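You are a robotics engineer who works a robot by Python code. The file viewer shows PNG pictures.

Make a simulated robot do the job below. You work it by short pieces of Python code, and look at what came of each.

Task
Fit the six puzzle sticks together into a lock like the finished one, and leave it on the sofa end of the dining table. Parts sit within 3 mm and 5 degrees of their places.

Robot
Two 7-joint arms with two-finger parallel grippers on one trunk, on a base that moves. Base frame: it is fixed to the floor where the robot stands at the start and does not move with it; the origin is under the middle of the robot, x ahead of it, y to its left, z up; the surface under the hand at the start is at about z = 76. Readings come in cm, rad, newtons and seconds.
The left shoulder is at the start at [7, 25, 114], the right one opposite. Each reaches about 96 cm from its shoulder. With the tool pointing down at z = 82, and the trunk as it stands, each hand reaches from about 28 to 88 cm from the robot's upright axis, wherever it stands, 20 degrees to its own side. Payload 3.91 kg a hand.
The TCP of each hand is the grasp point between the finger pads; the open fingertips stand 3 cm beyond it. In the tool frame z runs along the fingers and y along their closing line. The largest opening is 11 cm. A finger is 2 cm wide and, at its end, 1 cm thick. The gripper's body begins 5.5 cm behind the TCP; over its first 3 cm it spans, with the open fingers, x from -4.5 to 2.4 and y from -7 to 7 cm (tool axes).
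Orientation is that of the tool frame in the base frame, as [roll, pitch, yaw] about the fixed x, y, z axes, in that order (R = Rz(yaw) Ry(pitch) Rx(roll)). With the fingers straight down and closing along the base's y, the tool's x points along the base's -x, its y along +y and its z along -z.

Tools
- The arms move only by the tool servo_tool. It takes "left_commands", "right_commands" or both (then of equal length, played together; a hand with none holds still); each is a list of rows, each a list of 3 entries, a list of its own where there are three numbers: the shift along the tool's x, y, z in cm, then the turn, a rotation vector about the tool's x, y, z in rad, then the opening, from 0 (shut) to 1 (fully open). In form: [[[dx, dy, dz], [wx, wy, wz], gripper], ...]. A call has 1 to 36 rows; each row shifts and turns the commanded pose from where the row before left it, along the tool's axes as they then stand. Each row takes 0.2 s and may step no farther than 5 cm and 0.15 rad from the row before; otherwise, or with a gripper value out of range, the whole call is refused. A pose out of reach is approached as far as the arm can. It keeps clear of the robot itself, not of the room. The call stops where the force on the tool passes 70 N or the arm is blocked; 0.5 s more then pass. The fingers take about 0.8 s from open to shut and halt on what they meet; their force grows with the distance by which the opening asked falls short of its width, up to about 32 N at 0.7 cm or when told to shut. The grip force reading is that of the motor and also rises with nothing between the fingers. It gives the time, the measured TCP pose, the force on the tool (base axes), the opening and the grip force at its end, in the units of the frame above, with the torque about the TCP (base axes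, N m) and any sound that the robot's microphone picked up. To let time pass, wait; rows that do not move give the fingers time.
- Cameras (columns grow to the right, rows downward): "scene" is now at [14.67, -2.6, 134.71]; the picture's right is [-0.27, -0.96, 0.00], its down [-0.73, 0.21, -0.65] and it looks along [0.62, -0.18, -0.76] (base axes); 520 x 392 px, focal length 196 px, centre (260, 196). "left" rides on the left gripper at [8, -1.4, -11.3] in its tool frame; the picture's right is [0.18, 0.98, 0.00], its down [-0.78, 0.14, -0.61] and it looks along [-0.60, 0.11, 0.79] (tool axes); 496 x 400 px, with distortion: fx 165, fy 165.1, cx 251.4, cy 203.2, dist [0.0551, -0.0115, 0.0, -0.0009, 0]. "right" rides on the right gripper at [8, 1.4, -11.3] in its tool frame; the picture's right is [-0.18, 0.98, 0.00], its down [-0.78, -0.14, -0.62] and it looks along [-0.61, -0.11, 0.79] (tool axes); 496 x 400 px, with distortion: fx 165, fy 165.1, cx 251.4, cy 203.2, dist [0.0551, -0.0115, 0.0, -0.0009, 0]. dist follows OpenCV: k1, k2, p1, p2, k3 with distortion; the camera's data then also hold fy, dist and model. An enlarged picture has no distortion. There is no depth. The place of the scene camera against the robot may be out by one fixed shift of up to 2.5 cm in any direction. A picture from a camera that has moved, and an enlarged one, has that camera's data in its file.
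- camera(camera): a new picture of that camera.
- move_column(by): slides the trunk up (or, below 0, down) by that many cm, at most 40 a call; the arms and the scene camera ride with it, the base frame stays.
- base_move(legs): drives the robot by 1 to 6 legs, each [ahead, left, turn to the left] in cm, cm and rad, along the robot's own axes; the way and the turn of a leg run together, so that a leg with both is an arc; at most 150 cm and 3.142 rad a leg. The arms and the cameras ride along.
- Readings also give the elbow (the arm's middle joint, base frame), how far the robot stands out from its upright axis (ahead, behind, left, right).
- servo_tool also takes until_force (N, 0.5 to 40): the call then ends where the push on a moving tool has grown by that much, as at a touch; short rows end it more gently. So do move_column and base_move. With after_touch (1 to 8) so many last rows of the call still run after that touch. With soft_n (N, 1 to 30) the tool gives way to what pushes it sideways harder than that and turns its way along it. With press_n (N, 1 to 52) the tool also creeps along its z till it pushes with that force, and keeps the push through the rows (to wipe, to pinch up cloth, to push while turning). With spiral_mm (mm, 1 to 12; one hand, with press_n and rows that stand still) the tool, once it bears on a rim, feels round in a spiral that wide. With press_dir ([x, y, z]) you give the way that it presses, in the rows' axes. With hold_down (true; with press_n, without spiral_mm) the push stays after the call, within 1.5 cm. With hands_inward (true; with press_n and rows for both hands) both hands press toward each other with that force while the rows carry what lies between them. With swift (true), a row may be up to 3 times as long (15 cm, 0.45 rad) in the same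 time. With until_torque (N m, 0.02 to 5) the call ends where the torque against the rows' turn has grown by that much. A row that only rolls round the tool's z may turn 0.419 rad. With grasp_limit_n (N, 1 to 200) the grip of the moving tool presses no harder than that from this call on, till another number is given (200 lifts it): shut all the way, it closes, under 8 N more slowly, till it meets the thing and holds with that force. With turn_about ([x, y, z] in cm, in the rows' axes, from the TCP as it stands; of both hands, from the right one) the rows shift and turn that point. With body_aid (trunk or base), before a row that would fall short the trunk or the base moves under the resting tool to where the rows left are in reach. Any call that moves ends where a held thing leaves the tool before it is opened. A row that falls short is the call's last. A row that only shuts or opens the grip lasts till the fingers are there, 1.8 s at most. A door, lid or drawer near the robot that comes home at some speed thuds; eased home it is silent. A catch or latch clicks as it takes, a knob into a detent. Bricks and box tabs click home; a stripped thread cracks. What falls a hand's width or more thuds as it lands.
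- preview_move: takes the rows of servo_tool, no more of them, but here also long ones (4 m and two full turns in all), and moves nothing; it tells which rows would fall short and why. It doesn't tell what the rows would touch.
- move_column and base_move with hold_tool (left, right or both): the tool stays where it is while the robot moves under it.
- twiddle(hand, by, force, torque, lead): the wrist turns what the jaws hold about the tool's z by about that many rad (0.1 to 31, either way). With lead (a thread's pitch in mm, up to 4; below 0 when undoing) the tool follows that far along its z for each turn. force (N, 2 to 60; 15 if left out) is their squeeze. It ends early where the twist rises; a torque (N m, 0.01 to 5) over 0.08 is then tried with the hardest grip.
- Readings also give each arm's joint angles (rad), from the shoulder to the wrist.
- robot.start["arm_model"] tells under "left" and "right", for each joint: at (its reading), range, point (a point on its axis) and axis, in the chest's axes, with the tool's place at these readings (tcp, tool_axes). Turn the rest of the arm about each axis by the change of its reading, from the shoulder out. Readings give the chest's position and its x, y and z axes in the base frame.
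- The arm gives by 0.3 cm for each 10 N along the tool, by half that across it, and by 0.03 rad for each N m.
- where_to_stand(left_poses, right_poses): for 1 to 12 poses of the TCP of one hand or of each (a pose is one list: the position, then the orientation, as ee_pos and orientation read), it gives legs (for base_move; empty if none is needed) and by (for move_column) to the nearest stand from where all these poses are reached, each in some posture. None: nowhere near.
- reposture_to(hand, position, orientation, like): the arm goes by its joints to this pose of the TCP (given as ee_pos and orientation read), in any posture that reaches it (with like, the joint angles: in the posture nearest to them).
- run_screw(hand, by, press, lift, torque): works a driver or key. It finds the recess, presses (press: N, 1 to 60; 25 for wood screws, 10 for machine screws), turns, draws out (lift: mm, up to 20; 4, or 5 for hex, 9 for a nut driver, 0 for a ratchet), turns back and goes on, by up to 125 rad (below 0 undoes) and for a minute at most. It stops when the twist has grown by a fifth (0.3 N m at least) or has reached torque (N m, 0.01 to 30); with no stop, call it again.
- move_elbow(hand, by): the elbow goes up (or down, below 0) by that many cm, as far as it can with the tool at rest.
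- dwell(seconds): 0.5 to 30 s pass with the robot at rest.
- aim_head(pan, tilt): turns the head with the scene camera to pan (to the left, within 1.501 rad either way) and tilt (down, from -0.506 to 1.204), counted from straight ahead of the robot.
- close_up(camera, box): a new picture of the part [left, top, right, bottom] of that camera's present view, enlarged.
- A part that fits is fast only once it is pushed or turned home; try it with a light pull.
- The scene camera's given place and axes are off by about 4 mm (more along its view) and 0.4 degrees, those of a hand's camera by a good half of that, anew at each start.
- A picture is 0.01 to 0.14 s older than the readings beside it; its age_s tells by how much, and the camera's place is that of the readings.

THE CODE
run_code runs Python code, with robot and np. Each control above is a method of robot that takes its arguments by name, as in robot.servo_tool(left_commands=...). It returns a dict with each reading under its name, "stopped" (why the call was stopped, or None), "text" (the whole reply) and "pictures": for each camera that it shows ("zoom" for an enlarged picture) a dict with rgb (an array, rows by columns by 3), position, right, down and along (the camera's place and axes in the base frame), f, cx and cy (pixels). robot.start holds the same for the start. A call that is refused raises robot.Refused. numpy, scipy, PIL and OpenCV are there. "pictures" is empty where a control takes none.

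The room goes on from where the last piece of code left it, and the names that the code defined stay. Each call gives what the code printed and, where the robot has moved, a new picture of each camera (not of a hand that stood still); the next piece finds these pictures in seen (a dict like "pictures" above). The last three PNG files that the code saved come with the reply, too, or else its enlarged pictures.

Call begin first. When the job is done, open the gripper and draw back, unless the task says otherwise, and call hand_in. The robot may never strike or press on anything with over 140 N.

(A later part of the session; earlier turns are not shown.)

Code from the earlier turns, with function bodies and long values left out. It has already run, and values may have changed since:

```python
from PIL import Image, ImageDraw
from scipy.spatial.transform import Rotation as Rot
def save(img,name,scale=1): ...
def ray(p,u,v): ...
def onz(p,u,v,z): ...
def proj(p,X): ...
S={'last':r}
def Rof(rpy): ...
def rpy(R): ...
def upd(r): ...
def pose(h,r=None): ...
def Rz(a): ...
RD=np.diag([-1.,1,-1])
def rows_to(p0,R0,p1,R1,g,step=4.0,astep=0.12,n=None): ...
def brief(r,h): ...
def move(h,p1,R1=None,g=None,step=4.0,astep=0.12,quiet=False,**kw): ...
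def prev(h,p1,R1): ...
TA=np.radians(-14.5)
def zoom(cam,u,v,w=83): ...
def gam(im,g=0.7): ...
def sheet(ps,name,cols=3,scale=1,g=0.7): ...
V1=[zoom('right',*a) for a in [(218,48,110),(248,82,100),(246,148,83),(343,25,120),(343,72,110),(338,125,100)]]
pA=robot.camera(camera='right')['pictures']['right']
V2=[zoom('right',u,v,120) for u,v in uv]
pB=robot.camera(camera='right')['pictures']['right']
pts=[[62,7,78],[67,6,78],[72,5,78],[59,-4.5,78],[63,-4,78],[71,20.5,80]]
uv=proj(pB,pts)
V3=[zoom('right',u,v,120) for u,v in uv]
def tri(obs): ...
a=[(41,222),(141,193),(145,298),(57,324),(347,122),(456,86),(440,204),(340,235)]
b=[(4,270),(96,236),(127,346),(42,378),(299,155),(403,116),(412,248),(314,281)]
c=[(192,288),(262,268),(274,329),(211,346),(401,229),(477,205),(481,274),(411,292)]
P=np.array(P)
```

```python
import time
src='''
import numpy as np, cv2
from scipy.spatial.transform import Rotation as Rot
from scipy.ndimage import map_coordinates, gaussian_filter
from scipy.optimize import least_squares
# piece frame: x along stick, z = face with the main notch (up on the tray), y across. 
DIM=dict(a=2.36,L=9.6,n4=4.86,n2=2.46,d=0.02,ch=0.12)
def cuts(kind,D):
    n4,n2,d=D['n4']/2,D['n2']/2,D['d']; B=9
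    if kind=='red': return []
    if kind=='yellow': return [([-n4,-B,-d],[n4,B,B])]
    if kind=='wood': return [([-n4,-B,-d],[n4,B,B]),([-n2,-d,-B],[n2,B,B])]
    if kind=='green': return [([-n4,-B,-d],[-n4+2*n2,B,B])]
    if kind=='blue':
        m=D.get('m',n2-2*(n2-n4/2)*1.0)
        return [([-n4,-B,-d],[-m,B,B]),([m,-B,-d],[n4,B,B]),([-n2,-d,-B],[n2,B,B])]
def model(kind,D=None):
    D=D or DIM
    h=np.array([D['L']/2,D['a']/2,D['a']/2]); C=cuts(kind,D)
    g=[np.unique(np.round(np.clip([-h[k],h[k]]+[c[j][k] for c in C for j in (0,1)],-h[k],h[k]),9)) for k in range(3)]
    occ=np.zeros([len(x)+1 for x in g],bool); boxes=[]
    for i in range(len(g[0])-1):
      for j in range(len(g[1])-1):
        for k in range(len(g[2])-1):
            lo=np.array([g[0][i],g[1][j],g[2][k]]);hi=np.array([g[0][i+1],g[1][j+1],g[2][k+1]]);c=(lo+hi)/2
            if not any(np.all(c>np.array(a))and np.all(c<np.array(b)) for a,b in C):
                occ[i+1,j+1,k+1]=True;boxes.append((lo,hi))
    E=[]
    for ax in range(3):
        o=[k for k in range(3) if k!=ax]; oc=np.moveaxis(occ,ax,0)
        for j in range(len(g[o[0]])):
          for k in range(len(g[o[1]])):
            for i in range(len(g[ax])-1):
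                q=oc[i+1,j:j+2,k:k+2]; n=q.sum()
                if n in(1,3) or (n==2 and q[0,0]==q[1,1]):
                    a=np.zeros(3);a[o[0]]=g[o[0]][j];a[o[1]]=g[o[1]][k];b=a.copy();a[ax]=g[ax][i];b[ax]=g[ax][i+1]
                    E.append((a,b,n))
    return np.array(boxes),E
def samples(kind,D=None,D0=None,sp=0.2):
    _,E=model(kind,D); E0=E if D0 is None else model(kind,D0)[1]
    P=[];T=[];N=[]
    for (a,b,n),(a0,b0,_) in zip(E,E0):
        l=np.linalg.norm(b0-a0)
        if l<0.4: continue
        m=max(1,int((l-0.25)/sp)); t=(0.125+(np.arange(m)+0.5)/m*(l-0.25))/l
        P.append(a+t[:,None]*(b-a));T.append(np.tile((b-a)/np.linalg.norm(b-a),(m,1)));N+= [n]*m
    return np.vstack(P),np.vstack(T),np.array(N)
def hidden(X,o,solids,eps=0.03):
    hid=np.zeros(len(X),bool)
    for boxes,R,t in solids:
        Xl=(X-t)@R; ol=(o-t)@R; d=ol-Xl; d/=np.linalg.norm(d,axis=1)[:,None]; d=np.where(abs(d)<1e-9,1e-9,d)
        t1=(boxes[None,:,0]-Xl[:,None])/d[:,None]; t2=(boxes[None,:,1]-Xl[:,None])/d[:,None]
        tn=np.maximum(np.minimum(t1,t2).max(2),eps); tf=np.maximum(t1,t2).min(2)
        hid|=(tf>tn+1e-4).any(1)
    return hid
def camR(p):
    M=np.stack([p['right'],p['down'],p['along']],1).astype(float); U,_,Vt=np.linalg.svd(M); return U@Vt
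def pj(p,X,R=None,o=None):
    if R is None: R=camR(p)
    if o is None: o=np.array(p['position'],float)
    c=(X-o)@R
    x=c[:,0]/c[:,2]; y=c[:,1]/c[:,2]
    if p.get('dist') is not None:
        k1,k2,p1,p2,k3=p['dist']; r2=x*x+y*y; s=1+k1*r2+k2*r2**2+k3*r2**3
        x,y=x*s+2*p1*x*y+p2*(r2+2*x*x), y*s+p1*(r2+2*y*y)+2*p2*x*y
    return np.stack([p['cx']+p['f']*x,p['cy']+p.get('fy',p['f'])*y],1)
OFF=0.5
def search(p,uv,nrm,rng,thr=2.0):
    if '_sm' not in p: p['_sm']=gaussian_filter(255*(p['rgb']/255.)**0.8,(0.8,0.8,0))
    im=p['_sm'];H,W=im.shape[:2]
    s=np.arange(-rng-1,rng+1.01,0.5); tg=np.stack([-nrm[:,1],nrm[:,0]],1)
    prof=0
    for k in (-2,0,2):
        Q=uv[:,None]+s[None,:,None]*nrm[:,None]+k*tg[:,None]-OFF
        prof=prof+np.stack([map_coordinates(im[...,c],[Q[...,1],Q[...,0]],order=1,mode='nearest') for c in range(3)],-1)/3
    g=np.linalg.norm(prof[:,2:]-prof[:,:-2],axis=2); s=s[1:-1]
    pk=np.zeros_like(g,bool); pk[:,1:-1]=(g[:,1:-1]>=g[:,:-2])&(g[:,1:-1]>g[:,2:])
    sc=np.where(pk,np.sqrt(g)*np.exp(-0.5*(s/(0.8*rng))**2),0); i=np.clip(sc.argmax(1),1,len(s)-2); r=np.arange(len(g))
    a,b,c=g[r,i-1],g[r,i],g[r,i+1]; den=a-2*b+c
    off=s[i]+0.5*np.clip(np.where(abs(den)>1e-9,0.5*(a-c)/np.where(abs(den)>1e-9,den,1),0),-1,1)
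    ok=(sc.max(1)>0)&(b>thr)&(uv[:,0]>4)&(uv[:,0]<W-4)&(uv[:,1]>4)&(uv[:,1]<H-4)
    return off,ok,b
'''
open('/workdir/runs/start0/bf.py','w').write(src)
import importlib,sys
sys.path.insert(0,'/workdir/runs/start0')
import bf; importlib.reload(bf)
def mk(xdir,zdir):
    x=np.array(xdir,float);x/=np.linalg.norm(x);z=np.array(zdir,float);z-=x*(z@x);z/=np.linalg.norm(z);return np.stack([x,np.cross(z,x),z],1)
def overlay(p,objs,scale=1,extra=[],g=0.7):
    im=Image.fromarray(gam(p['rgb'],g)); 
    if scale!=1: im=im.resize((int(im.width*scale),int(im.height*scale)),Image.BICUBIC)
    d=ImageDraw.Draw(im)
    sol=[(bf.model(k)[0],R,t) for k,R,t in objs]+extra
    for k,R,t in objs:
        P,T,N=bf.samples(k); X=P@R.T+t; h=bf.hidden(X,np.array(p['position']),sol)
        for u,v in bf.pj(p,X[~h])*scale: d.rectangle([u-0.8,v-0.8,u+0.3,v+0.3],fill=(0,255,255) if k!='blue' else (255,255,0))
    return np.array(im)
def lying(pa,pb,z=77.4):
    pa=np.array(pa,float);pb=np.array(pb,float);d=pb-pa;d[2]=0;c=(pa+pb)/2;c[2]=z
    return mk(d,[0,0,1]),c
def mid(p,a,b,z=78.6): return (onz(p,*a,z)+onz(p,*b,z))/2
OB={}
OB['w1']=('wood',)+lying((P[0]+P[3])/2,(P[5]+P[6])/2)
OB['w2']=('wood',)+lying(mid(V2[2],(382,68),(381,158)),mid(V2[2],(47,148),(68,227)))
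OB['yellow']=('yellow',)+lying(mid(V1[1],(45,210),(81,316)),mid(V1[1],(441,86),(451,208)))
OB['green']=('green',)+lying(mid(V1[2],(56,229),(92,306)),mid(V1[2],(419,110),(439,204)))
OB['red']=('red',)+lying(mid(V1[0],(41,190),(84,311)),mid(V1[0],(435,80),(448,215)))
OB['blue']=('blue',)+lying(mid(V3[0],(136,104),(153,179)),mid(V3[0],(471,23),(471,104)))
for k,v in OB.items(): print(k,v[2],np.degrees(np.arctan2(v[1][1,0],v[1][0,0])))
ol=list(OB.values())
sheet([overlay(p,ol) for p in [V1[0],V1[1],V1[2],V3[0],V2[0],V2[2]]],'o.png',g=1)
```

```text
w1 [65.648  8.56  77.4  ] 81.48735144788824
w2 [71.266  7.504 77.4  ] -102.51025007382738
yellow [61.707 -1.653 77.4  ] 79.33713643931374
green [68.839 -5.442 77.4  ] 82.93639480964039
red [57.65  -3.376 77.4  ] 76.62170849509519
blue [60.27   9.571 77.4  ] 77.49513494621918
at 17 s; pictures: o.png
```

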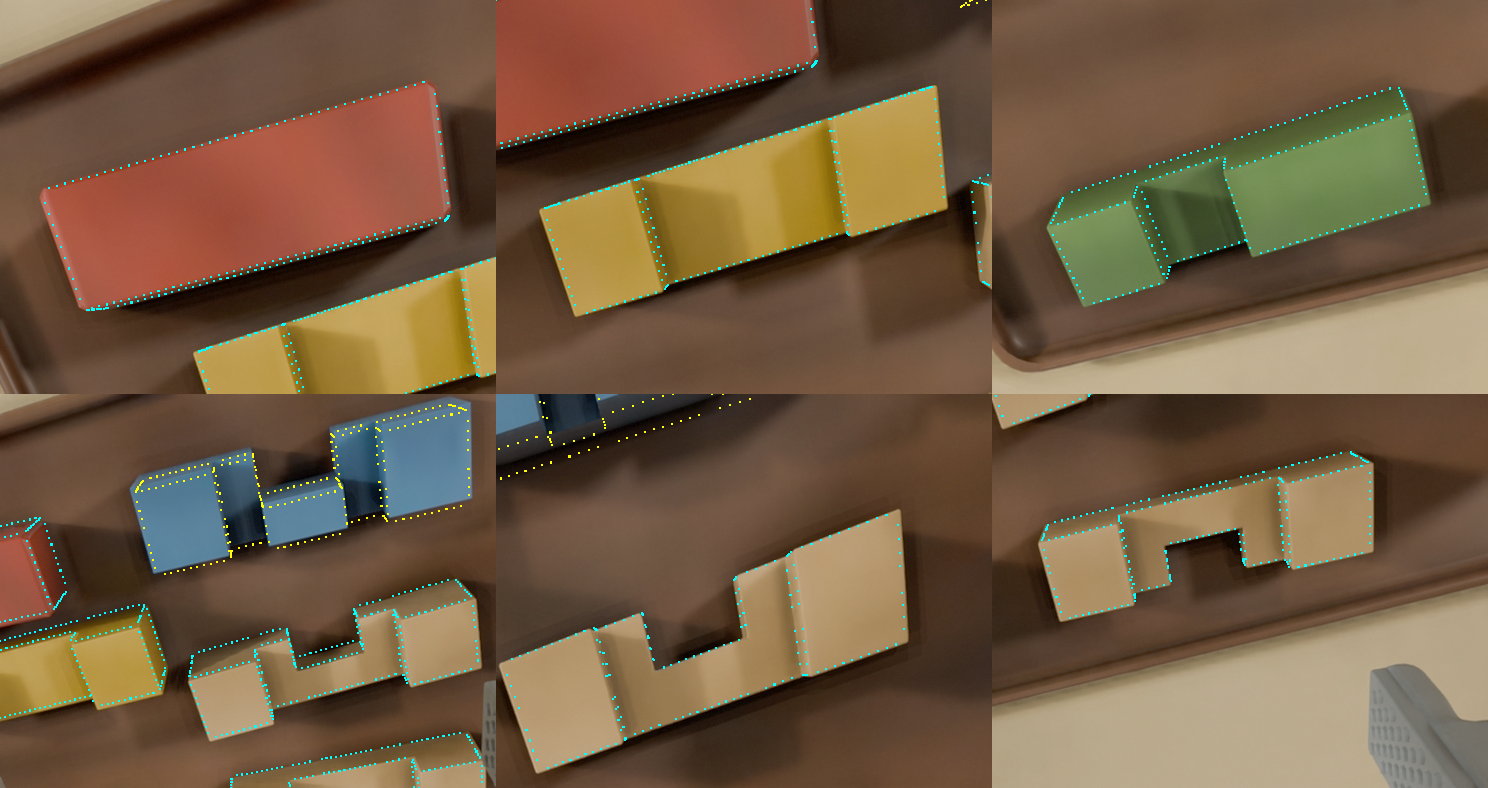

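```python
src2='''
import numpy as np
import bf
from scipy.spatial.transform import Rotation as Rot
HE={'right':np.zeros(6),'left':np.zeros(6),'scene':np.zeros(6)}
def ex(v): return Rot.from_rotvec(v).as_matrix()
def campose(p,he,dv=np.zeros(6)):
    R=bf.camR(p);o=np.array(p['position'],float)
    o=o+R@he[:3]; R=R@ex(he[3:])
    return ex(dv[3:])@R,o+dv[:3]
def fit(views,objs,free=None,dims=(),he=(),rngs=(10,6,4,3,2,2),vs=(0.05,0.002),op=None,extra=[],verbose=True,use=None,sig=0.7,thr=2.0):
    """views: list of dict(cam,pics,[dv],[extra]); objs: name->(kind,R,t); op: name->(6 sigmas in base axes)"""
    names=list(objs); free=names if free is None else list(free); use=names if use is None else use; op=op or {}
    D0=dict(bf.DIM); nf=len(free); nv=len(views)
    x=np.zeros(6*nf+6*nv+6*len(he)+len(dims)); iv=6*nf; ih=iv+6*nv; idm=ih+6*len(he)
    s=np.concatenate([np.array(op.get(n,[2,2,2,.5,.5,.5]),float) for n in free]+[np.array([v.get('vs',vs)[0]]*3+[v.get('vs',vs)[1]]*3) for v in views]+[np.array([.3]*3+[.006]*3)]*len(he)+[np.ones(len(dims))*0.2])
    cache={}
    def unpack(x):
        O={n:objs[n] for n in names}
        for i,n in enumerate(free): k,R,t=objs[n]; O[n]=(k,ex(x[6*i+3:6*i+6])@R,t+x[6*i:6*i+3])
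        H={c:HE[c].copy() for c in HE}
        for i,c in enumerate(he): H[c]=H[c]+x[ih+6*i:ih+6*i+6]
        C=[campose(v['pics'][0],H[v['cam']],x[iv+6*i:iv+6*i+6]) for i,v in enumerate(views)]
        D=dict(D0)
        for i,d in enumerate(dims): D[d]=D0[d]+x[idm+i]
        return O,C,D,H
    def smp(k,D):
        key=(k,tuple(D.values()))
        if key not in cache: cache[key]=bf.samples(k,D,D0)
        return cache[key]
    for rng in rngs:
        O,C,D,H=unpack(x); sol=[(bf.model(k,D)[0],R,t) for k,R,t in O.values()]+extra; obs=[]
        for i,v in enumerate(views):
            Rc,oc=C[i]
            for n in use:
                if n in v.get('skip',()): continue
                k,R,t=O[n]; P,T,N=smp(k,D); X=P@R.T+t
                vis=np.where(~bf.hidden(X,oc,sol+v.get('extra',[]))&((X-oc)@Rc[:,2]>2))[0]
                if len(vis)==0: continue
                done=np.zeros(len(vis),bool)
                for p in v['pics']:
                    uv=bf.pj(p,X[vis],Rc,oc); uv2=bf.pj(p,X[vis]+0.01*T[vis]@R.T,Rc,oc); tg=uv2-uv; ln=np.linalg.norm(tg,axis=1); tg/=ln[:,None]+1e-12
                    nr=np.stack([-tg[:,1],tg[:,0]],1); Hh,W=p['rgb'].shape[:2]
                    ins=(uv[:,0]>4)&(uv[:,0]<W-4)&(uv[:,1]>4)&(uv[:,1]<Hh-4)&~done&(ln>0.002*p['f']/np.linalg.norm(t-oc))
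                    if ins.sum()==0: continue
                    j=np.where(ins)[0]; off,ok,b=bf.search(p,uv[j],nr[j],rng,thr); done[j]=True; j=j[ok]
                    if len(j): obs.append((i,p,n,vis[j],uv[j]+off[ok,None]*nr[j],nr[j],np.clip(b[ok]/8,0.3,1)))
        def res(x):
            O,C,D,H=unpack(x); out=[]
            for i,p,n,idx,q,nr,w in obs:
                k,R,t=O[n]; X=smp(k,D)[0][idx]@R.T+t
                out.append(((bf.pj(p,X,*C[i])-q)*nr).sum(1))
            return np.concatenate(out)
        w0=np.concatenate([o[6] for o in obs])
        r=res(x); J=np.zeros((len(r),len(x)))
        for j in range(len(x)):
            d=np.zeros(len(x)); d[j]=1e-4; J[:,j]=(res(x+d)-r)/1e-4
        dx=np.zeros(len(x))
        for it in range(8):
            rr=r+J@dx; c=max(sig,rng/3*(1-it/10)); w=w0/(1+(rr/c)**2)/(2.0**2)
            A=J.T@(J*w[:,None])+np.diag(1/s**2); dx=-np.linalg.solve(A,J.T@(w*r)+x/s**2)
        x=x+dx
    r=res(x); O,C,D,H=unpack(x); sd=np.sqrt(np.diag(np.linalg.inv(A)))
    info=dict(x=x,sd=sd,C=C,D=D,H=H,obs=obs,r=r,dv=x[iv:ih].reshape(-1,6))
    if verbose:
        print('n',len(r),'median',round(float(np.median(abs(r))),2),'inl',round(float(np.mean(abs(r)<1.5)),2))
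        for i,d in enumerate(dims): print(d,round(D[d],4),'+-',round(sd[idm+i],4))
        for c in he: print(c,np.round(H[c],4))
    return O,info
'''
open('/workdir/runs/start0/ft.py','w').write(src2)
import ft; importlib.reload(ft)
def look(cam,pts,w=None,size=13.0):
    full=robot.camera(camera=cam)['pictures'][cam]
    Rc,oc=ft.campose(full,ft.HE[cam]); pics=[]
    W,H=(520,392) if cam=='scene' else (496,400)
    for X in pts:
        X=np.array(X,float)
        if (X-oc)@Rc[:,2]<3: continue
        u,v=bf.pj(full,X[None],Rc,oc)[0]
        if not(0<u<W and 0<v<H): continue
        ww=w or max(W/6,min(220,size*full['f']/((X-oc)@Rc[:,2])))
        pics.append(zoom(cam,u,v,ww))
    v=dict(cam=cam,pics=pics,full=full,rd=S['last'])
    return v
def tilt(yaw,pitch=0,roll=0):
    # yaw about z; pitch>0: fingers point forward (away from the robot); roll>0: fingers point to the left
    return Rz(yaw)@Rot.from_rotvec([roll,0,0]).as_matrix()@Rot.from_rotvec([0,-pitch,0]).as_matrix()@RD
cen=[o[2] for o in OB.values()]
CV=[]
for pos,Rt in [([66,1,91],tilt(TA)),([62,-2,90],tilt(TA+0.7,0.2)),([66,-6,91],tilt(TA+1.3,0.3)),([68,6,93],tilt(TA-0.6,-0.1)),([63,3,91],tilt(TA,0.6)),([72,2,92],tilt(TA,-0.35))]:
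    r=move('right',pos,Rt)
    CV.append(look('right',cen))
sheet([v['full'] for v in CV],'cv.png')
```

```text
right t 17.6 pos [65.81, 1.05, 90.94] rpy [-3.134, -0.007, 2.891] F [0.3, 0.3, 0.1] M [0.0, 0.03, -0.01] w 11.01 gf 0.0 stop None
right t 19.4 pos [62.08, -2.09, 89.97] rpy [-3.134, 0.2, -2.701] F [0.3, 0.4, 0.5] M [-0.01, 0.01, 0.02] w 11.01 gf 0.0 stop None
right t 21.1 pos [65.5, -5.62, 90.84] rpy [3.138, 0.296, -2.177] F [-0.1, -0.5, 0.1] M [0.05, 0.0, -0.01] w 11.01 gf 0.1 stop None
right t 25.5 pos [68.05, 5.94, 92.93] rpy [-3.136, -0.102, 2.286] F [0.0, 0.2, 0.0] M [0.0, 0.02, -0.02] w 11.01 gf 0.0 stop None
right t 27.6 pos [62.82, 3.07, 91.19] rpy [-3.139, 0.604, 2.888] F [-0.8, 0.2, 0.5] M [-0.03, 0.02, 0.01] w 11.01 gf 0.0 stop None
right t 30.4 pos [71.95, 2.28, 91.72] rpy [3.139, -0.35, 2.886] F [-0.5, 0.2, -0.5] M [0.0, -0.04, -0.01] w 11.01 gf 0.2 stop None
at 30 s; pictures: scene, right, cv.png
```

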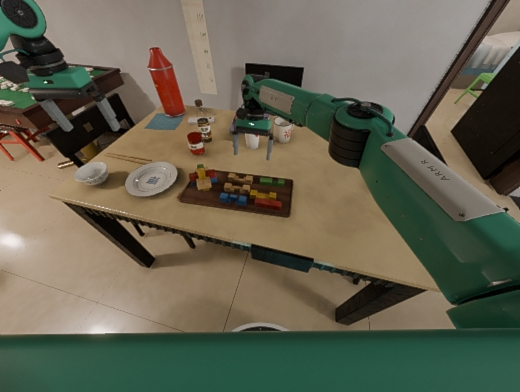

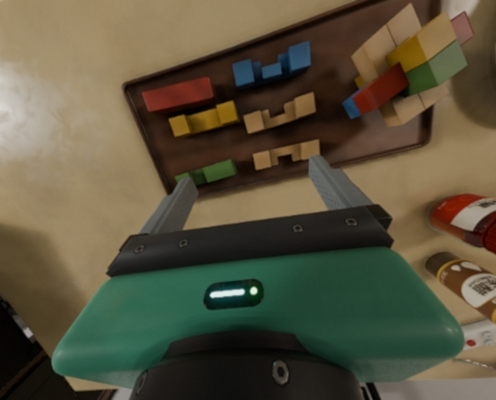

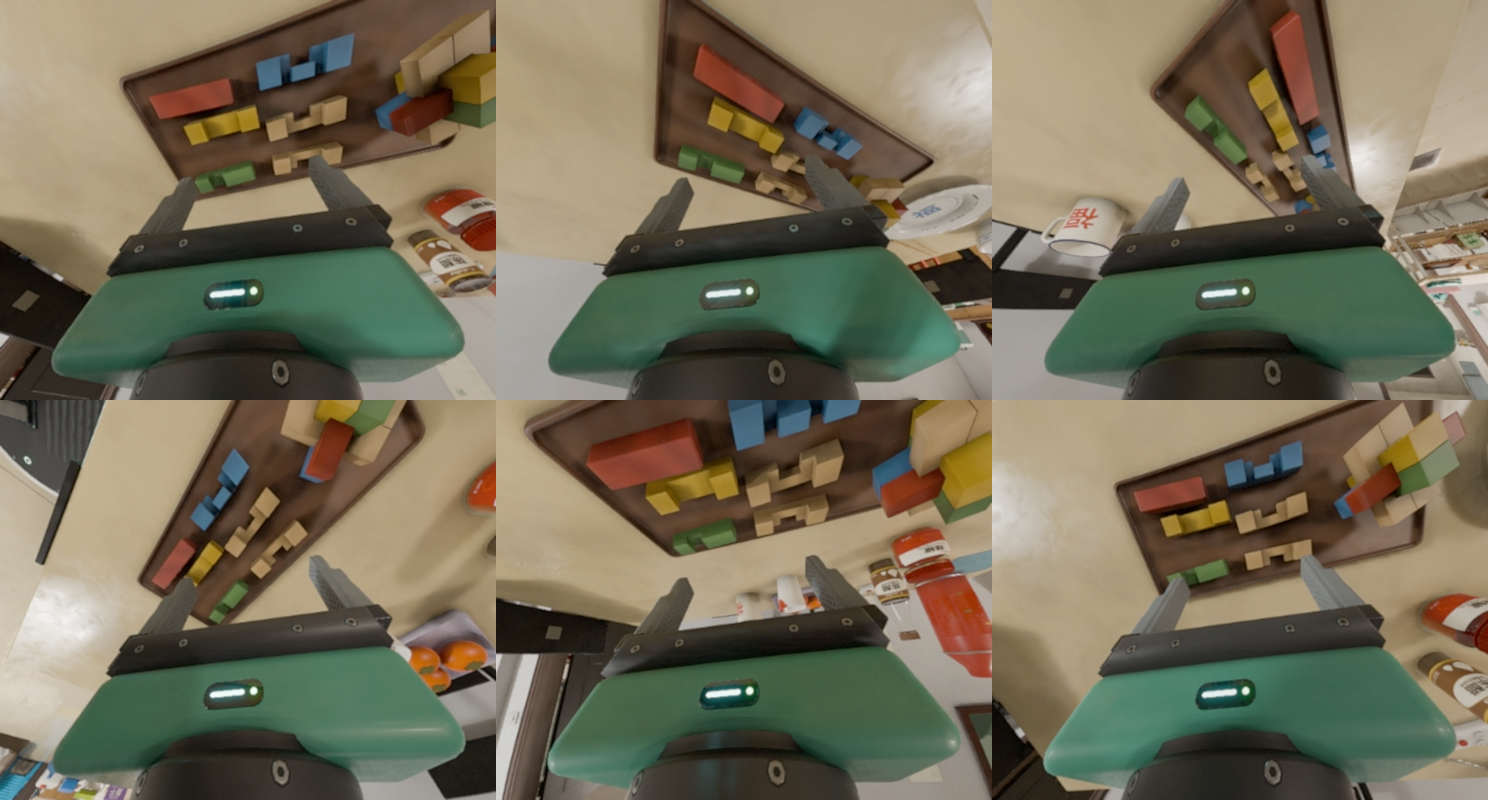

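```python
def gripsolid(h,r=None):
    r=r or S['last']; p,R=pose(h,r); w=r[h+'_grip_width']/2
    B=[([-1.05,w+0.08,-5.5],[1.05,w+1.1,3.05]),([-1.05,-w-1.1,-5.5],[1.05,-w-0.08,3.05]),
       ([-1.3,w+0.08,-5.5],[1.3,w+1.9,1.0]),([-1.3,-w-1.9,-5.5],[1.3,-w-0.08,1.0]),([-4.5,-7,-8.5],[2.4,7,-5.5])]
    return (np.array(B,float),R,p)
for v in CV: v['extra']=[gripsolid('right',v['rd'])]
old=[dict(cam='right',pics=V1),dict(cam='right',pics=V2),dict(cam='right',pics=V3)]
t0=time.time()
nored=[k for k in OB if k!='red']
O,info=ft.fit(old+CV,OB,he=['right'],rngs=(16,12,8,5,3),use=nored,free=nored)
print(time.time()-t0); print(info['dv'])
for k,v in O.items(): print(k,v[2],np.degrees(Rot.from_matrix(v[1]).as_euler('xyz')))
def show(views,objs,info,name='o.png',sel=None,cols=3,scale=1):
    ims=[]
    for i,v in enumerate(views):
        Rc,oc=info['C'][i]
        for j,p in enumerate(v['pics']):
            if sel is not None and (i,j) not in sel: continue
            q={k:p[k] for k in p if k not in('_sm',)}; q.update(position=oc,right=Rc[:,0],down=Rc[:,1],along=Rc[:,2])
            ims.append(overlay(q,list(objs.values()),scale,extra=v.get('extra',[])))
    sheet(ims,name,cols=cols,g=1)
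show(old+CV,O,info,sel=[(3,0),(4,2),(5,2),(6,5),(7,0),(8,5)])
```

```text
n 8699 median 0.28 inl 0.96
right [0.159 0.113 0.283 0.    0.001 0.006]
8.582200050354004
[[ 0.017  0.046 -0.069  0.    -0.    -0.   ]
 [-0.033 -0.033 -0.09   0.     0.     0.001]
 [ 0.042 -0.044 -0.003 -0.001 -0.    -0.001]
 [-0.041 -0.03   0.006 -0.001  0.001 -0.002]
 [ 0.002  0.018  0.012 -0.    -0.    -0.001]
 [ 0.013 -0.019  0.046  0.001 -0.001  0.002]
 [-0.019 -0.073  0.021 -0.002 -0.    -0.001]
 [-0.004  0.    -0.01   0.     0.001 -0.001]
 [ 0.022  0.136  0.086  0.004  0.     0.001]]
w1 [65.964  8.615 77.619] [-0.212 -0.151 81.39 ]
w2 [71.478  7.582 77.61 ] [   0.455    0.102 -102.602]
yellow [62.05  -1.466 77.605] [-0.313 -0.116 79.066]
green [69.083 -5.222 77.593] [-0.474 -0.16  82.423]
red [57.65  -3.376 77.4  ] [ 0.     0.    76.622]
blue [60.45   9.649 77.64 ] [ 0.08  -0.108 77.402]
at 30 s; pictures: o.png
```

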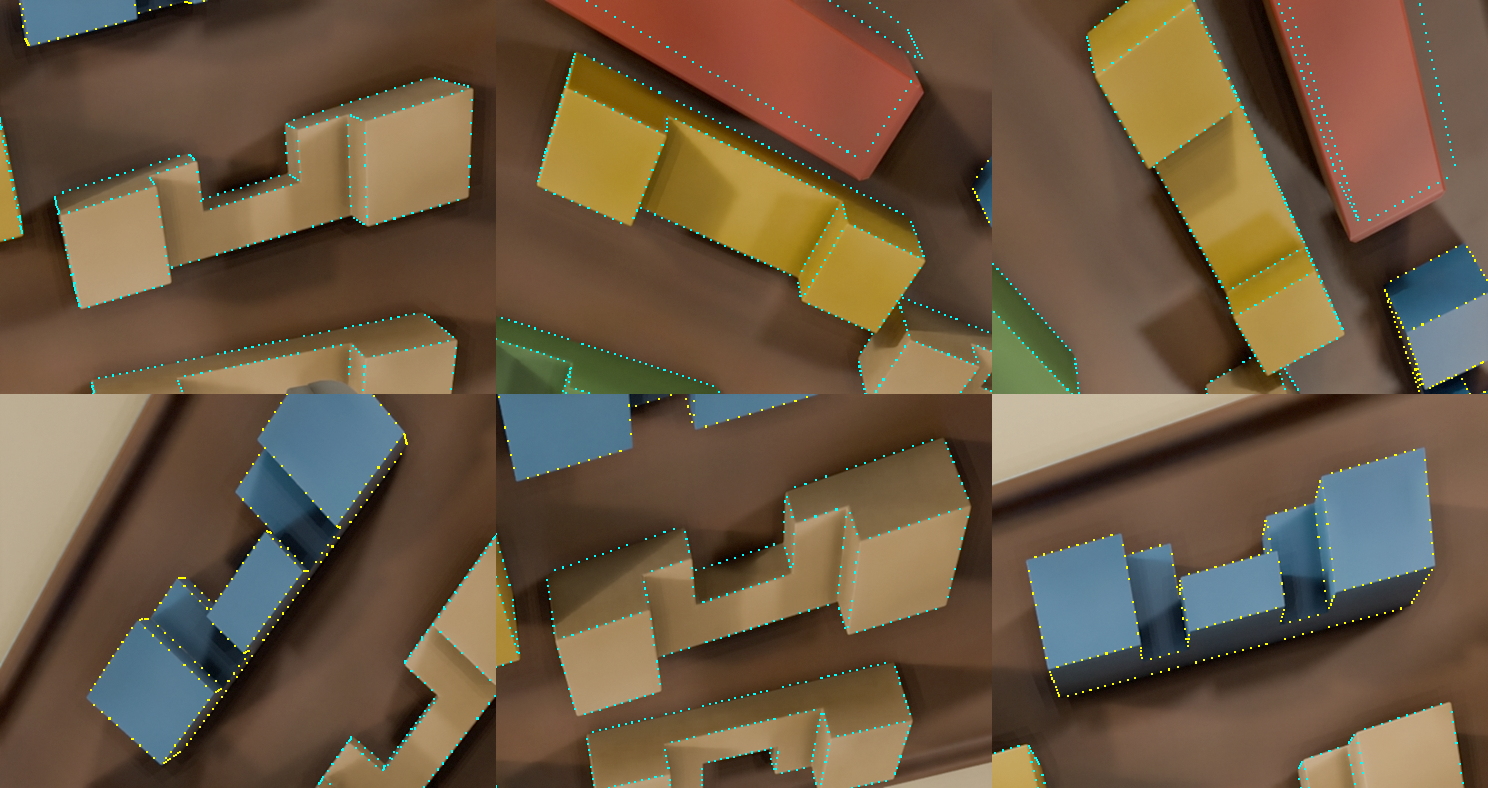

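```python
ft.HE['right']=info['H']['right']
OB=dict(O); OB['red']=('red',OB['red'][1],OB['red'][2]+[0.3,0.2,0.2])
bf.DIM['m']=1.17
O,info=ft.fit(old+CV,OB,he=['right'],rngs=(8,5,3))
OB=dict(O); ft.HE['right']=info['H']['right']
O,info=ft.fit(old+CV,OB,he=['right'],rngs=(4,3,2,2),use=nored,free=nored,dims=['a','L','n4','n2','d','m'])
for k,v in O.items(): print(k,v[2],np.degrees(Rot.from_matrix(v[1]).as_euler('xyz')))
for n in ['red','yellow','green','w1','w2','blue']:
    print(n)
    ds={'red':['a','L'],'yellow':['a','L','n4','d'],'green':['a','L','n4','n2','d'],'w1':['a','L','n4','n2','d'],'w2':['a','L','n4','n2','d'],'blue':['a','L','n4','n2','d','m']}[n]
    _=ft.fit(old+CV,OB,rngs=(4,3,2),dims=ds,use=[n],free=[n],verbose=False)
    print({d:round(_[1]['D'][d],3) for d in ds})
```

```text
n 10183 median 0.29 inl 0.95
right [ 0.182  0.117  0.237 -0.001  0.     0.006]
Traceback (most recent call last):
  File "code12", line 7, in <module>
    O,info=ft.fit(old+CV,OB,he=['right'],rngs=(4,3,2,2),use=nored,free=nored,dims=['a','L','n4','n2','d','m'])
           ~~~~~~^^^^^^^^^^^^^^^^^^^^^^^^^^^^^^^^^^^^^^^^^^^^^^^^^^^^^^^^^^^^^^^^^^^^^^^^^^^^^^^^^^^^^^^^^^^^^
KeyError: 'm'
at 30 s; pictures: none, as the robot has not moved
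```

```python
print(ft.bf is bf, ft.bf.DIM, bf.DIM, 'bf' in sys.modules, 'ft' in sys.modules)
```

```text
False {'a': 2.36, 'L': 9.6, 'n4': 4.86, 'n2': 2.46, 'd': 0.02, 'ch': 0.12} {'a': 2.36, 'L': 9.6, 'n4': 4.86, 'n2': 2.46, 'd': 0.02, 'ch': 0.12, 'm': 1.17} False False
at 30 s; pictures: none, as the robot has not moved
```

```python
ft.bf=bf
O,info=ft.fit(old+CV,OB,he=['right'],rngs=(4,3,2,2),use=nored,free=nored,dims=['a','L','n4','n2','d','m'])
for k,v in O.items(): print(k,v[2],np.degrees(Rot.from_matrix(v[1]).as_euler('xyz')))
for n in ['red','yellow','green','w1','w2','blue']:
    ds={'red':['a','L'],'yellow':['a','L','n4','d'],'green':['a','L','n4','n2','d'],'w1':['a','L','n4','n2','d'],'w2':['a','L','n4','n2','d'],'blue':['a','L','n4','n2','d','m']}[n]
    _=ft.fit(old+CV,OB,rngs=(4,3,2),dims=ds,use=[n],free=[n],verbose=False)
    print(n,{d:round(float(_[1]['D'][d]),3) for d in ds})
```

```text
n 8308 median 0.25 inl 0.98
a 2.3702 +- 0.0103
L 9.6712 +- 0.0414
n4 4.8741 +- 0.0212
n2 2.4577 +- 0.0118
d 0.0243 +- 0.0026
m 1.1948 +- 0.0075
right [ 0.164  0.142  0.142 -0.     0.001  0.006]
w1 [65.949  8.682 77.599] [-0.223 -0.173 81.401]
w2 [71.502  7.643 77.585] [   0.473    0.104 -102.595]
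yellow [62.017 -1.465 77.581] [-0.428 -0.11  79.071]
green [69.091 -5.24  77.571] [-0.5   -0.163 82.437]
red [58.045 -3.137 77.64 ] [-0.211 -0.259 76.315]
blue [60.407  9.723 77.608] [ 0.047 -0.078 77.402]
red {'a': 2.367, 'L': 9.567}
yellow {'a': 2.363, 'L': 9.649, 'n4': 4.877, 'd': 0.03}
green {'a': 2.362, 'L': 9.642, 'n4': 4.873, 'n2': 2.46, 'd': 0.045}
w1 {'a': 2.366, 'L': 9.652, 'n4': 4.86, 'n2': 2.447, 'd': 0.023}
w2 {'a': 2.359, 'L': 9.652, 'n4': 4.856, 'n2': 2.445, 'd': 0.027}
blue {'a': 2.37, 'L': 9.656, 'n4': 4.852, 'n2': 2.441, 'd': 0.021, 'm': 1.191}
at 30 s; pictures: none, as the robot has not moved
```

```python
bf.DIM.update(a=2.355,L=9.6,n4=4.845,n2=2.445,d=0.024,m=1.18)
r=move('right',[52,-30,97],tilt(TA))
CL=[]
for pos,Rt in [([66,12,97],tilt(TA)),([66,3,91],tilt(TA)),([66,6,92],tilt(TA-0.8,0.1)),([67,4,93],tilt(TA-1.5,0.0)),([66,0,92],tilt(TA+0.7,-0.1)),([62,3,91],tilt(TA,0.5))]:
    r=move('left',pos,Rt)
    v=look('left',cen); v['extra']=[gripsolid('left')]; CL.append(v)
sheet([v['full'] for v in CL],'cv.png')
O,info=ft.fit(CL,OB,he=['left'],rngs=(16,12,8,5,3),free=[])
ft.HE['left']=info['H']['left']
O,info=ft.fit(old+CV+CL,OB,he=['left','right'],rngs=(4,3,2))
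print(info['dv'])
for k,v in O.items(): print(k,v[2],np.degrees(Rot.from_matrix(v[1]).as_euler('xyz')))
```

```text
right t 33.0 pos [52.21, -30.37, 97.04] rpy [3.14, -0.002, 2.892] F [0.4, -0.6, 0.1] M [-0.01, 0.02, -0.01] w 11.01 gf 0.0 stop None
left t 36.1 pos [65.98, 12.11, 97.19] rpy [3.138, 0.006, 2.887] F [-0.4, 0.0, 0.1] M [-0.01, 0.02, -0.01] w 11.02 gf 0.0 stop None
left t 37.2 pos [66.21, 3.33, 90.75] rpy [-3.14, 0.0, 2.886] F [-0.8, 0.5, -0.1] M [-0.01, -0.03, 0.01] w 11.02 gf 0.1 stop None
left t 38.9 pos [65.88, 5.54, 92.17] rpy [3.14, 0.1, 2.089] F [0.5, 0.1, -0.3] M [0.0, -0.01, 0.0] w 11.02 gf 0.0 stop None
left t 40.6 pos [67.07, 4.11, 92.92] rpy [-3.141, 0.003, 1.388] F [0.8, -0.9, 0.2] M [-0.01, -0.03, 0.0] w 11.02 gf 0.1 stop None
left t 45.0 pos [66.2, -0.23, 91.97] rpy [3.137, -0.098, -2.689] F [1.4, 0.6, -0.5] M [0.01, 0.01, 0.01] w 11.02 gf 0.1 stop None
left t 47.0 pos [61.93, 3.21, 90.95] rpy [-3.138, 0.501, 2.883] F [0.8, 0.2, -0.7] M [0.01, 0.02, -0.01] w 11.02 gf 0.0 stop None
n 7047 median 0.28 inl 0.96
left [-0.096 -0.028 -0.153  0.001 -0.001  0.003]
n 15379 median 0.27 inl 0.96
left [-0.134  0.005 -0.11   0.001 -0.     0.003]
right [ 0.191  0.159  0.294 -0.001  0.     0.006]
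[[ 0.015  0.082 -0.051  0.    -0.    -0.   ]
 [-0.026 -0.016 -0.081  0.001  0.     0.001]
 [ 0.055 -0.02   0.001 -0.    -0.    -0.001]
 [-0.05  -0.016  0.004 -0.001  0.    -0.001]
 [ 0.015  0.019  0.    -0.    -0.    -0.001]
 [ 0.046 -0.035  0.02   0.001 -0.001  0.003]
 [-0.005 -0.031  0.031 -0.001 -0.001 -0.001]
 [ 0.017  0.014 -0.039  0.    -0.    -0.001]
 [ 0.031  0.019  0.116  0.001  0.003  0.001]
 [-0.007  0.043  0.037  0.001 -0.001 -0.001]
 [-0.003 -0.016  0.022 -0.    -0.     0.001]
 [-0.018 -0.05  -0.037  0.     0.002 -0.   ]
 [-0.044 -0.033 -0.042 -0.001  0.001 -0.   ]
 [-0.029 -0.014  0.033  0.     0.001  0.001]
 [ 0.003  0.055 -0.015  0.001 -0.     0.   ]]
w1 [66.028  8.622 77.669] [-0.259 -0.116 81.34 ]
w2 [71.538  7.586 77.664] [   0.514    0.092 -102.653]
yellow [62.111 -1.448 77.655] [-0.399 -0.036 79.009]
green [69.134 -5.206 77.651] [-0.537 -0.124 82.379]
red [58.117 -3.123 77.661] [-0.138 -0.125 76.342]
blue [60.521  9.66  77.678] [ 0.031 -0.061 77.349]
at 47 s; pictures: scene, right, left, cv.png
```

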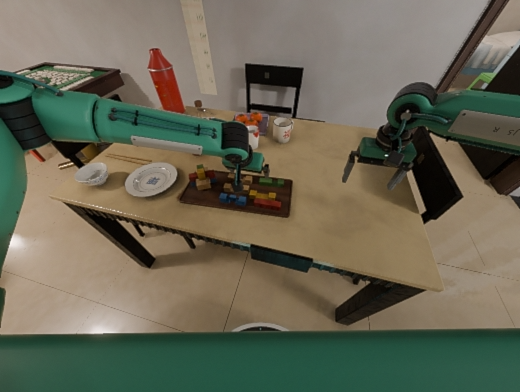

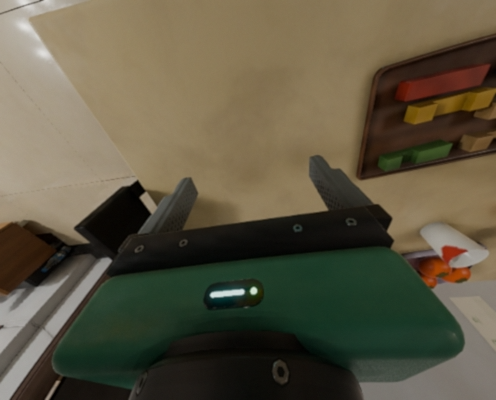

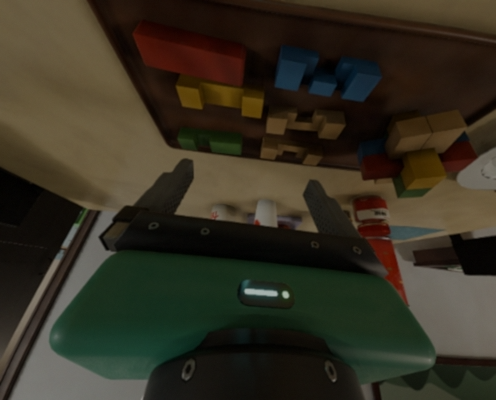

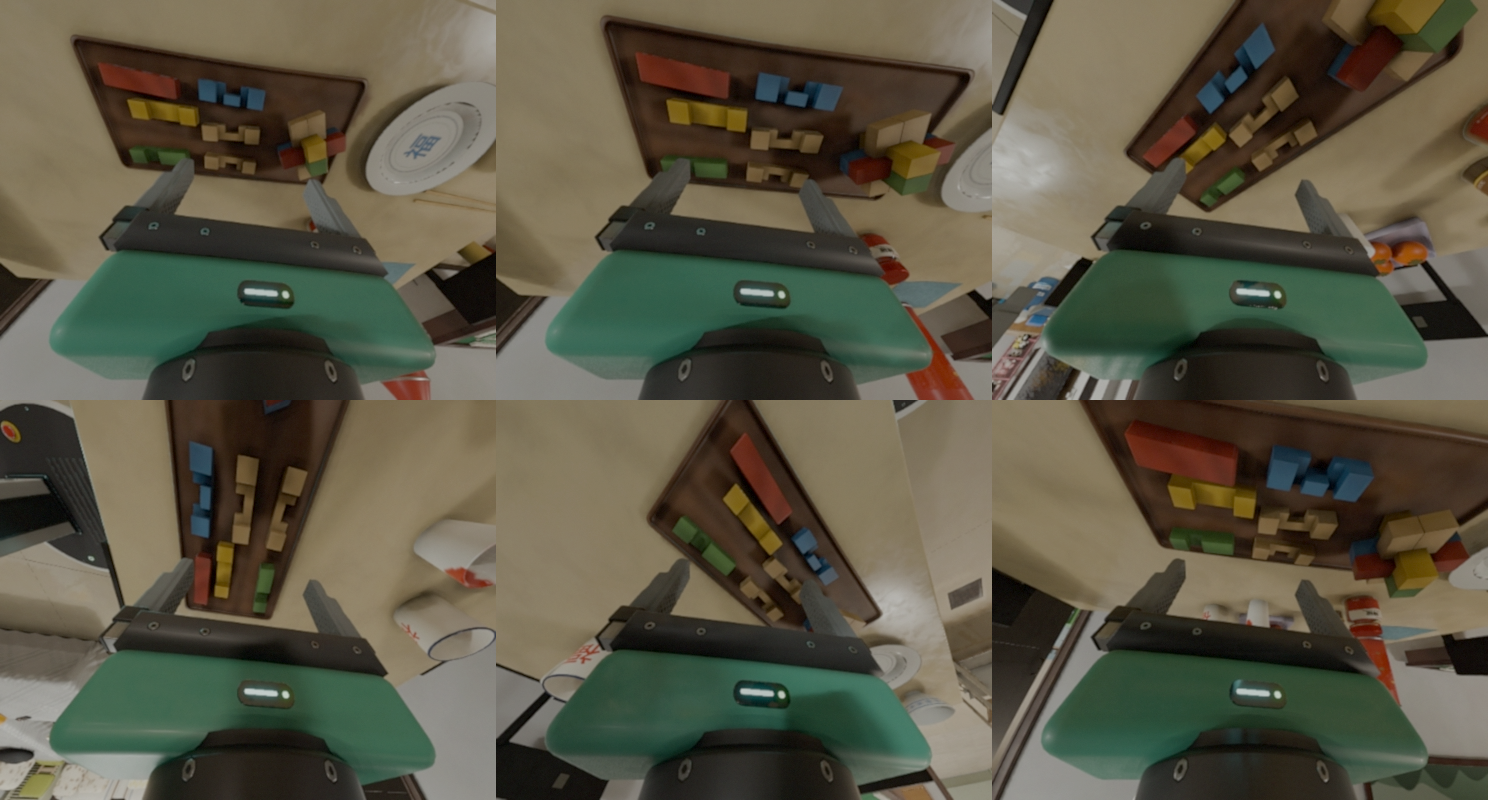

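```python
OB=dict(O); ft.HE['left']=info['H']['left']; ft.HE['right']=info['H']['right']
X_,Y_,Z_=np.eye(3)
IDEAL={'yellow':('yellow',mk(-Z_,X_),np.array([-1.2,0,0])),'green':('green',mk(-Z_,-X_),np.array([1.2,0,0])),
 'blue':('blue',mk(-Y_,Z_),np.array([0,0,-1.2])),'wL':('wood',mk(X_,-Y_),np.array([0,1.2,0])),'wR':('wood',mk(-X_,Y_),np.array([0,-1.2,0])),'red':('red',mk(-Y_,Z_),np.array([0,0,1.2]))}
def lock_at(c,yaw): return {n:(k,Rz(yaw)@R,np.array(c)+Rz(yaw)@t) for n,(k,R,t) in IDEAL.items()}
ML=[]
for pos,Rt in [([68,17,97],tilt(TA,0.3)),([76,24,98],tilt(TA,0))]:
    r=move('left',pos,Rt)
    v=look('left',[[71,21.5,81.3]],size=17); v['extra']=[gripsolid('left')]; ML.append(v)
sheet([v['pics'][0] for v in ML],'ml.png',scale=1.5)
```

```text
left t 48.6 pos [67.64, 17.01, 96.9] rpy [3.14, 0.298, 2.891] F [-0.4, -1.0, 0.5] M [-0.02, 0.01, 0.01] w 11.02 gf 0.1 stop None
left t 49.8 pos [76.22, 23.84, 98.09] rpy [-3.139, 0.002, 2.89] F [-0.2, 0.4, 0.0] M [-0.02, 0.01, 0.02] w 11.02 gf 0.2 stop None
at 50 s; pictures: scene, left
```

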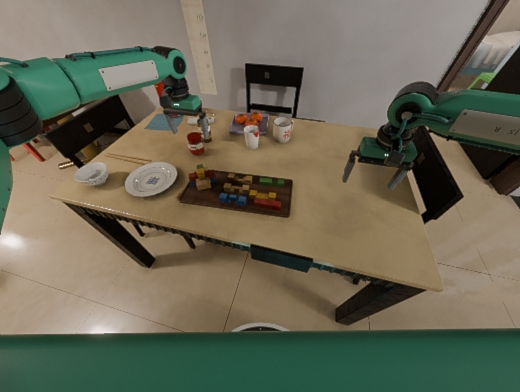

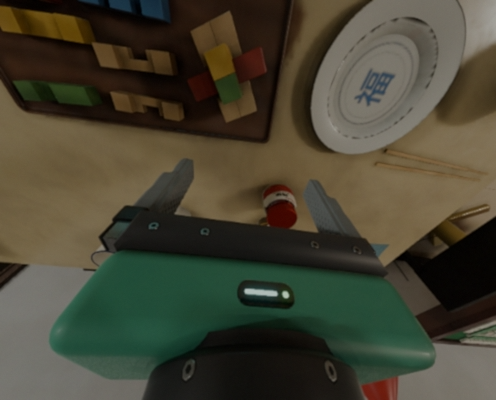

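View /workdir/runs/start0/ml.png

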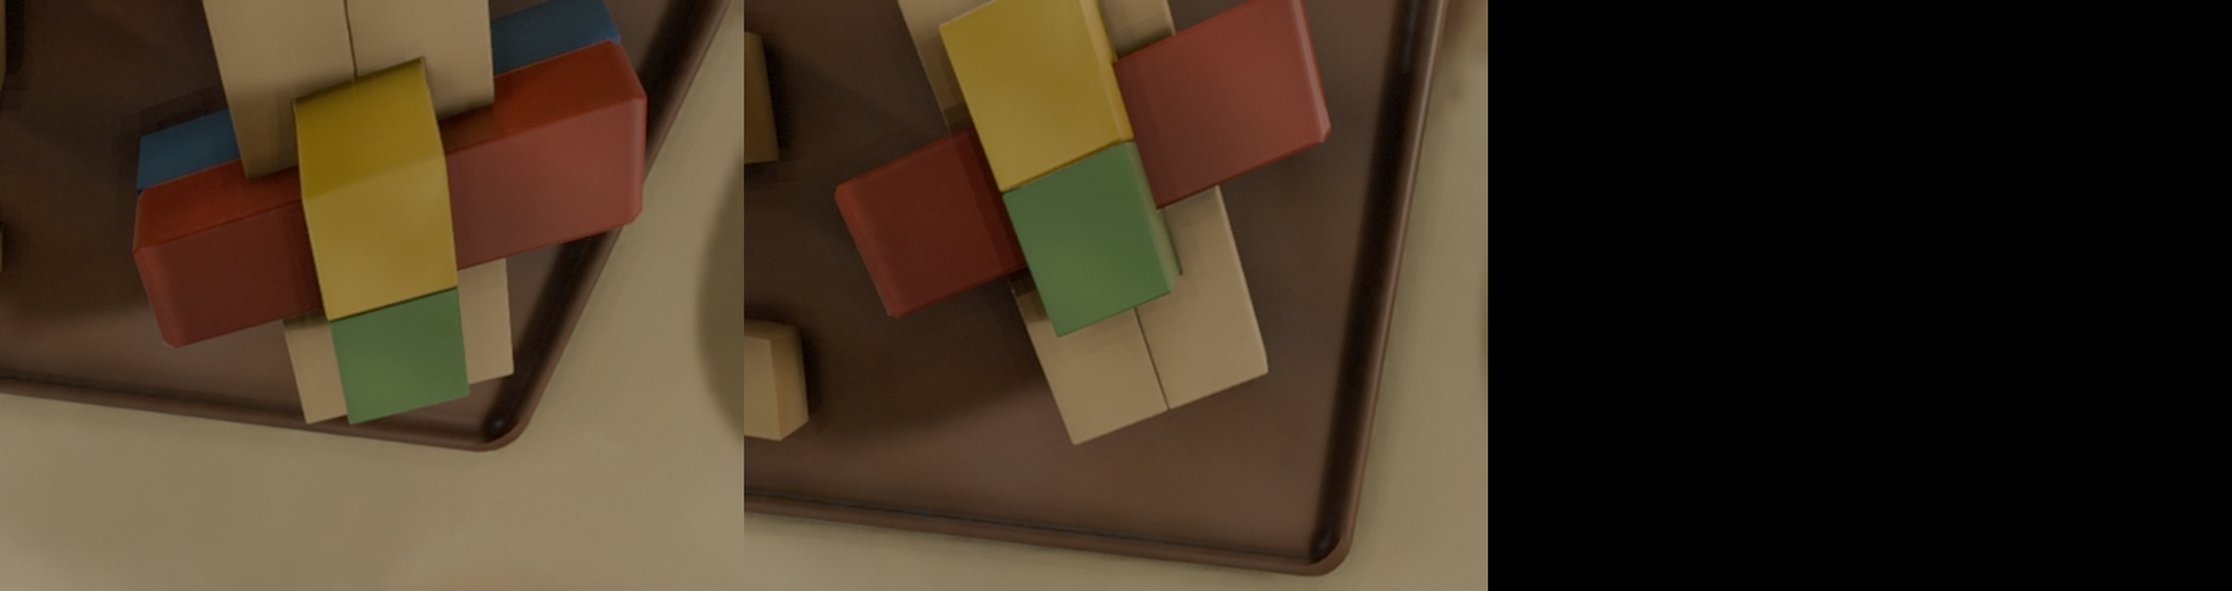

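```python
def corr(p,cam):
    Rc,oc=ft.campose(p,ft.HE[cam]); q={k:p[k] for k in p if k!='_sm'}; q.update(position=oc,right=Rc[:,0],down=Rc[:,1],along=Rc[:,2]); return q
p=corr(ML[1]['pics'][0],'left')
a=onz(p,172.7,127.3,86.09);b=onz(p,256,94,86.09);print(a,b)
yaw=np.arctan2(*(b-a)[[1,0]])-np.pi/2; c=(a+b)/2-[0,0,4.8]
M0=lock_at(c,yaw)
M1,info=ft.fit(ML,M0,rngs=(12,8,5,3,2),op={n:[.2,.2,.1,.02,.02,.05] for n in M0})
def rel(objs,ref,c=None):
    k,R,t=objs[ref]; Rs=R@IDEAL[ref][1].T; cs=t-Rs@IDEAL[ref][2]
    print('frame',cs,np.degrees(Rot.from_matrix(Rs).as_euler('xyz')))
    for n,(k,R,t) in objs.items():
        if n in IDEAL: print(' ',n,'d',Rs.T@(t-cs)-IDEAL[n][2],'rot',np.degrees(Rot.from_matrix(Rs.T@R@IDEAL[n][1].T).as_rotvec()))
    return Rs,cs
rel(M1,'green')
show(ML,M1,info,cols=2,scale=1.5)
r=move('left',[56,2,98],tilt(TA-np.pi/2))
r=move('right',[55,-24,90],tilt(TA))
pl=robot.camera(camera='left')['pictures']['left']
```

```text
[68.866 20.219 86.09 ] [68.331 22.541 86.09 ]
n 624 median 0.25 inl 0.97
frame [68.579 21.335 81.287] [ 0.127 -0.907 14.081]
  yellow d [-0.032 -0.017  0.007] rot [-0.097  0.882  0.524]
  green d [ 0. -0. -0.] rot [0. 0. 0.]
  blue d [-0.043 -0.018  0.015] rot [-0.216  0.993  0.226]
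  wL d [-0.001  0.004 -0.073] rot [-0.367  0.379  0.328]
  wR d [ 0.008 -0.027 -0.03 ] rot [0.011 0.894 0.272]
  red d [ 0.004 -0.016 -0.019] rot [0.004 1.158 0.206]
left t 53.1 pos [55.99, 2.02, 97.82] rpy [3.141, -0.005, 1.323] F [-0.2, 0.2, -0.1] M [-0.01, -0.01, -0.02] w 11.02 gf 0.1 stop None
right t 54.8 pos [55.26, -23.89, 90.29] rpy [3.136, -0.003, 2.892] F [-0.1, 0.5, 0.5] M [0.02, 0.0, -0.03] w 11.01 gf 0.1 stop None
at 55 s; pictures: scene, right, left, o.png
```

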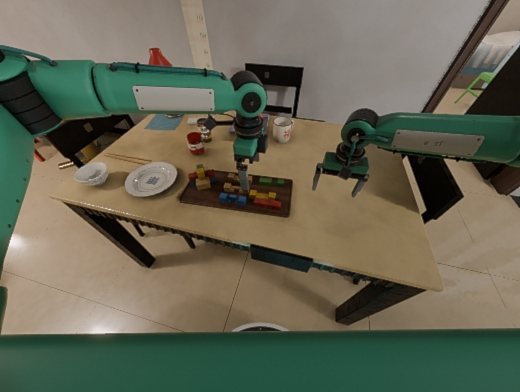

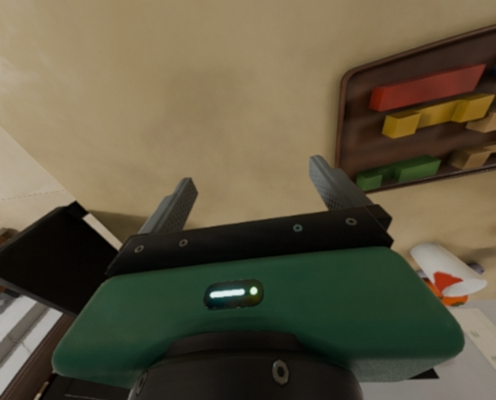

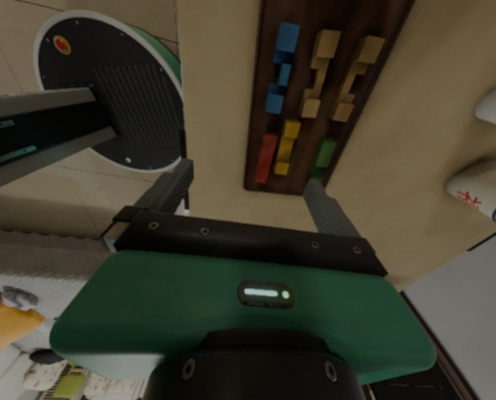

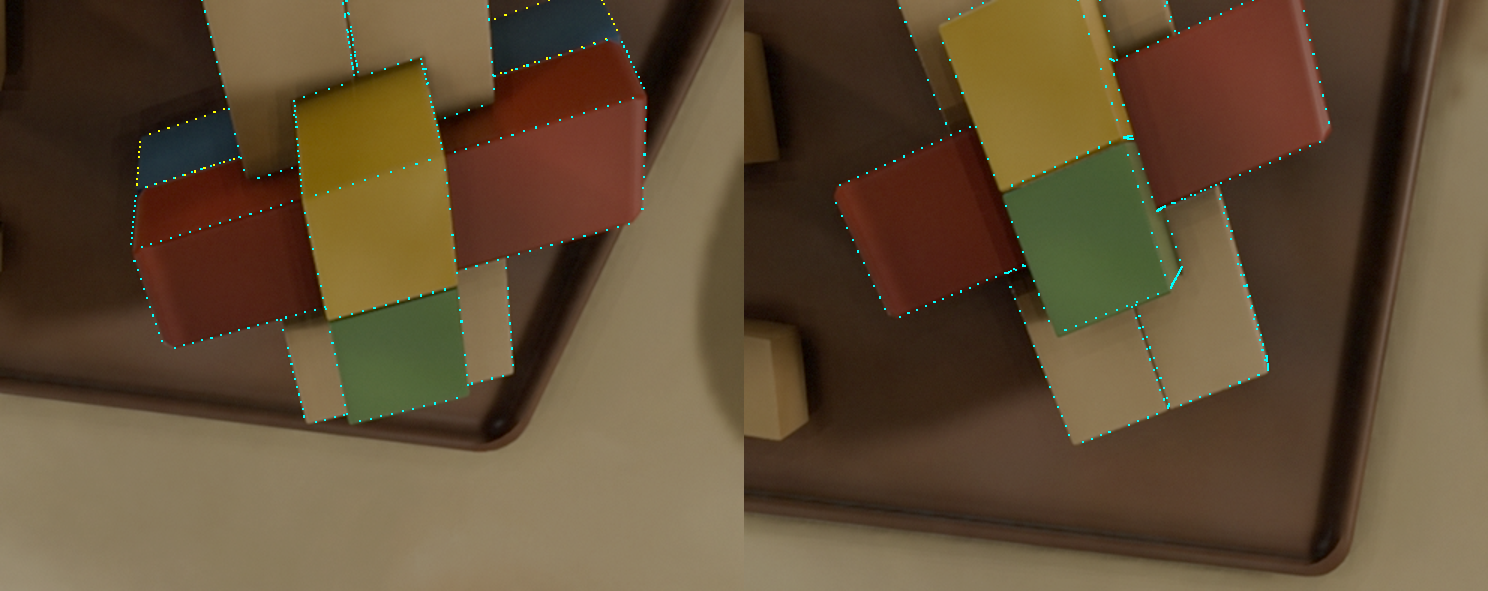

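```python
a=zoom('scene',240,150,130); b=zoom('scene',345,155,120)
def drawtool(p,h,sc=1):
    im=Image.fromarray(gam(p['rgb'])).resize((int(p['rgb'].shape[1]*sc),int(p['rgb'].shape[0]*sc)),Image.BICUBIC); d=ImageDraw.Draw(im)
    t,R=pose(h)
    for z in range(-24,4,3):
        for x in (-4,0,4,8):
            u,v=proj(p,t+R@[x,0,z])[0]*sc; d.ellipse([u-2,v-2,u+2,v+2],fill=(255,0,0) if x==0 else (255,255,0))
    return np.array(im)
sheet([drawtool(a,'left',1.7),drawtool(b,'right',1.7)],'g.png',cols=2,g=1)
pr=corr(seen['right'],'right'); print(onz(pr,75,203,76)); 
p0=corr(robot.start['pictures']['right'],'right'); print('corner',onz(p0,47,42,76), 'edge',onz(p0,490,88,76),'right edge',onz(p0,105,165,76))
```

```text
[ 52.268 -58.039  76.   ]
corner [ 29.211 -50.353  76.   ] edge [49.647 25.335 76.   ] right edge [ 49.886 -56.783  76.   ]
at 55 s; pictures: g.png
```

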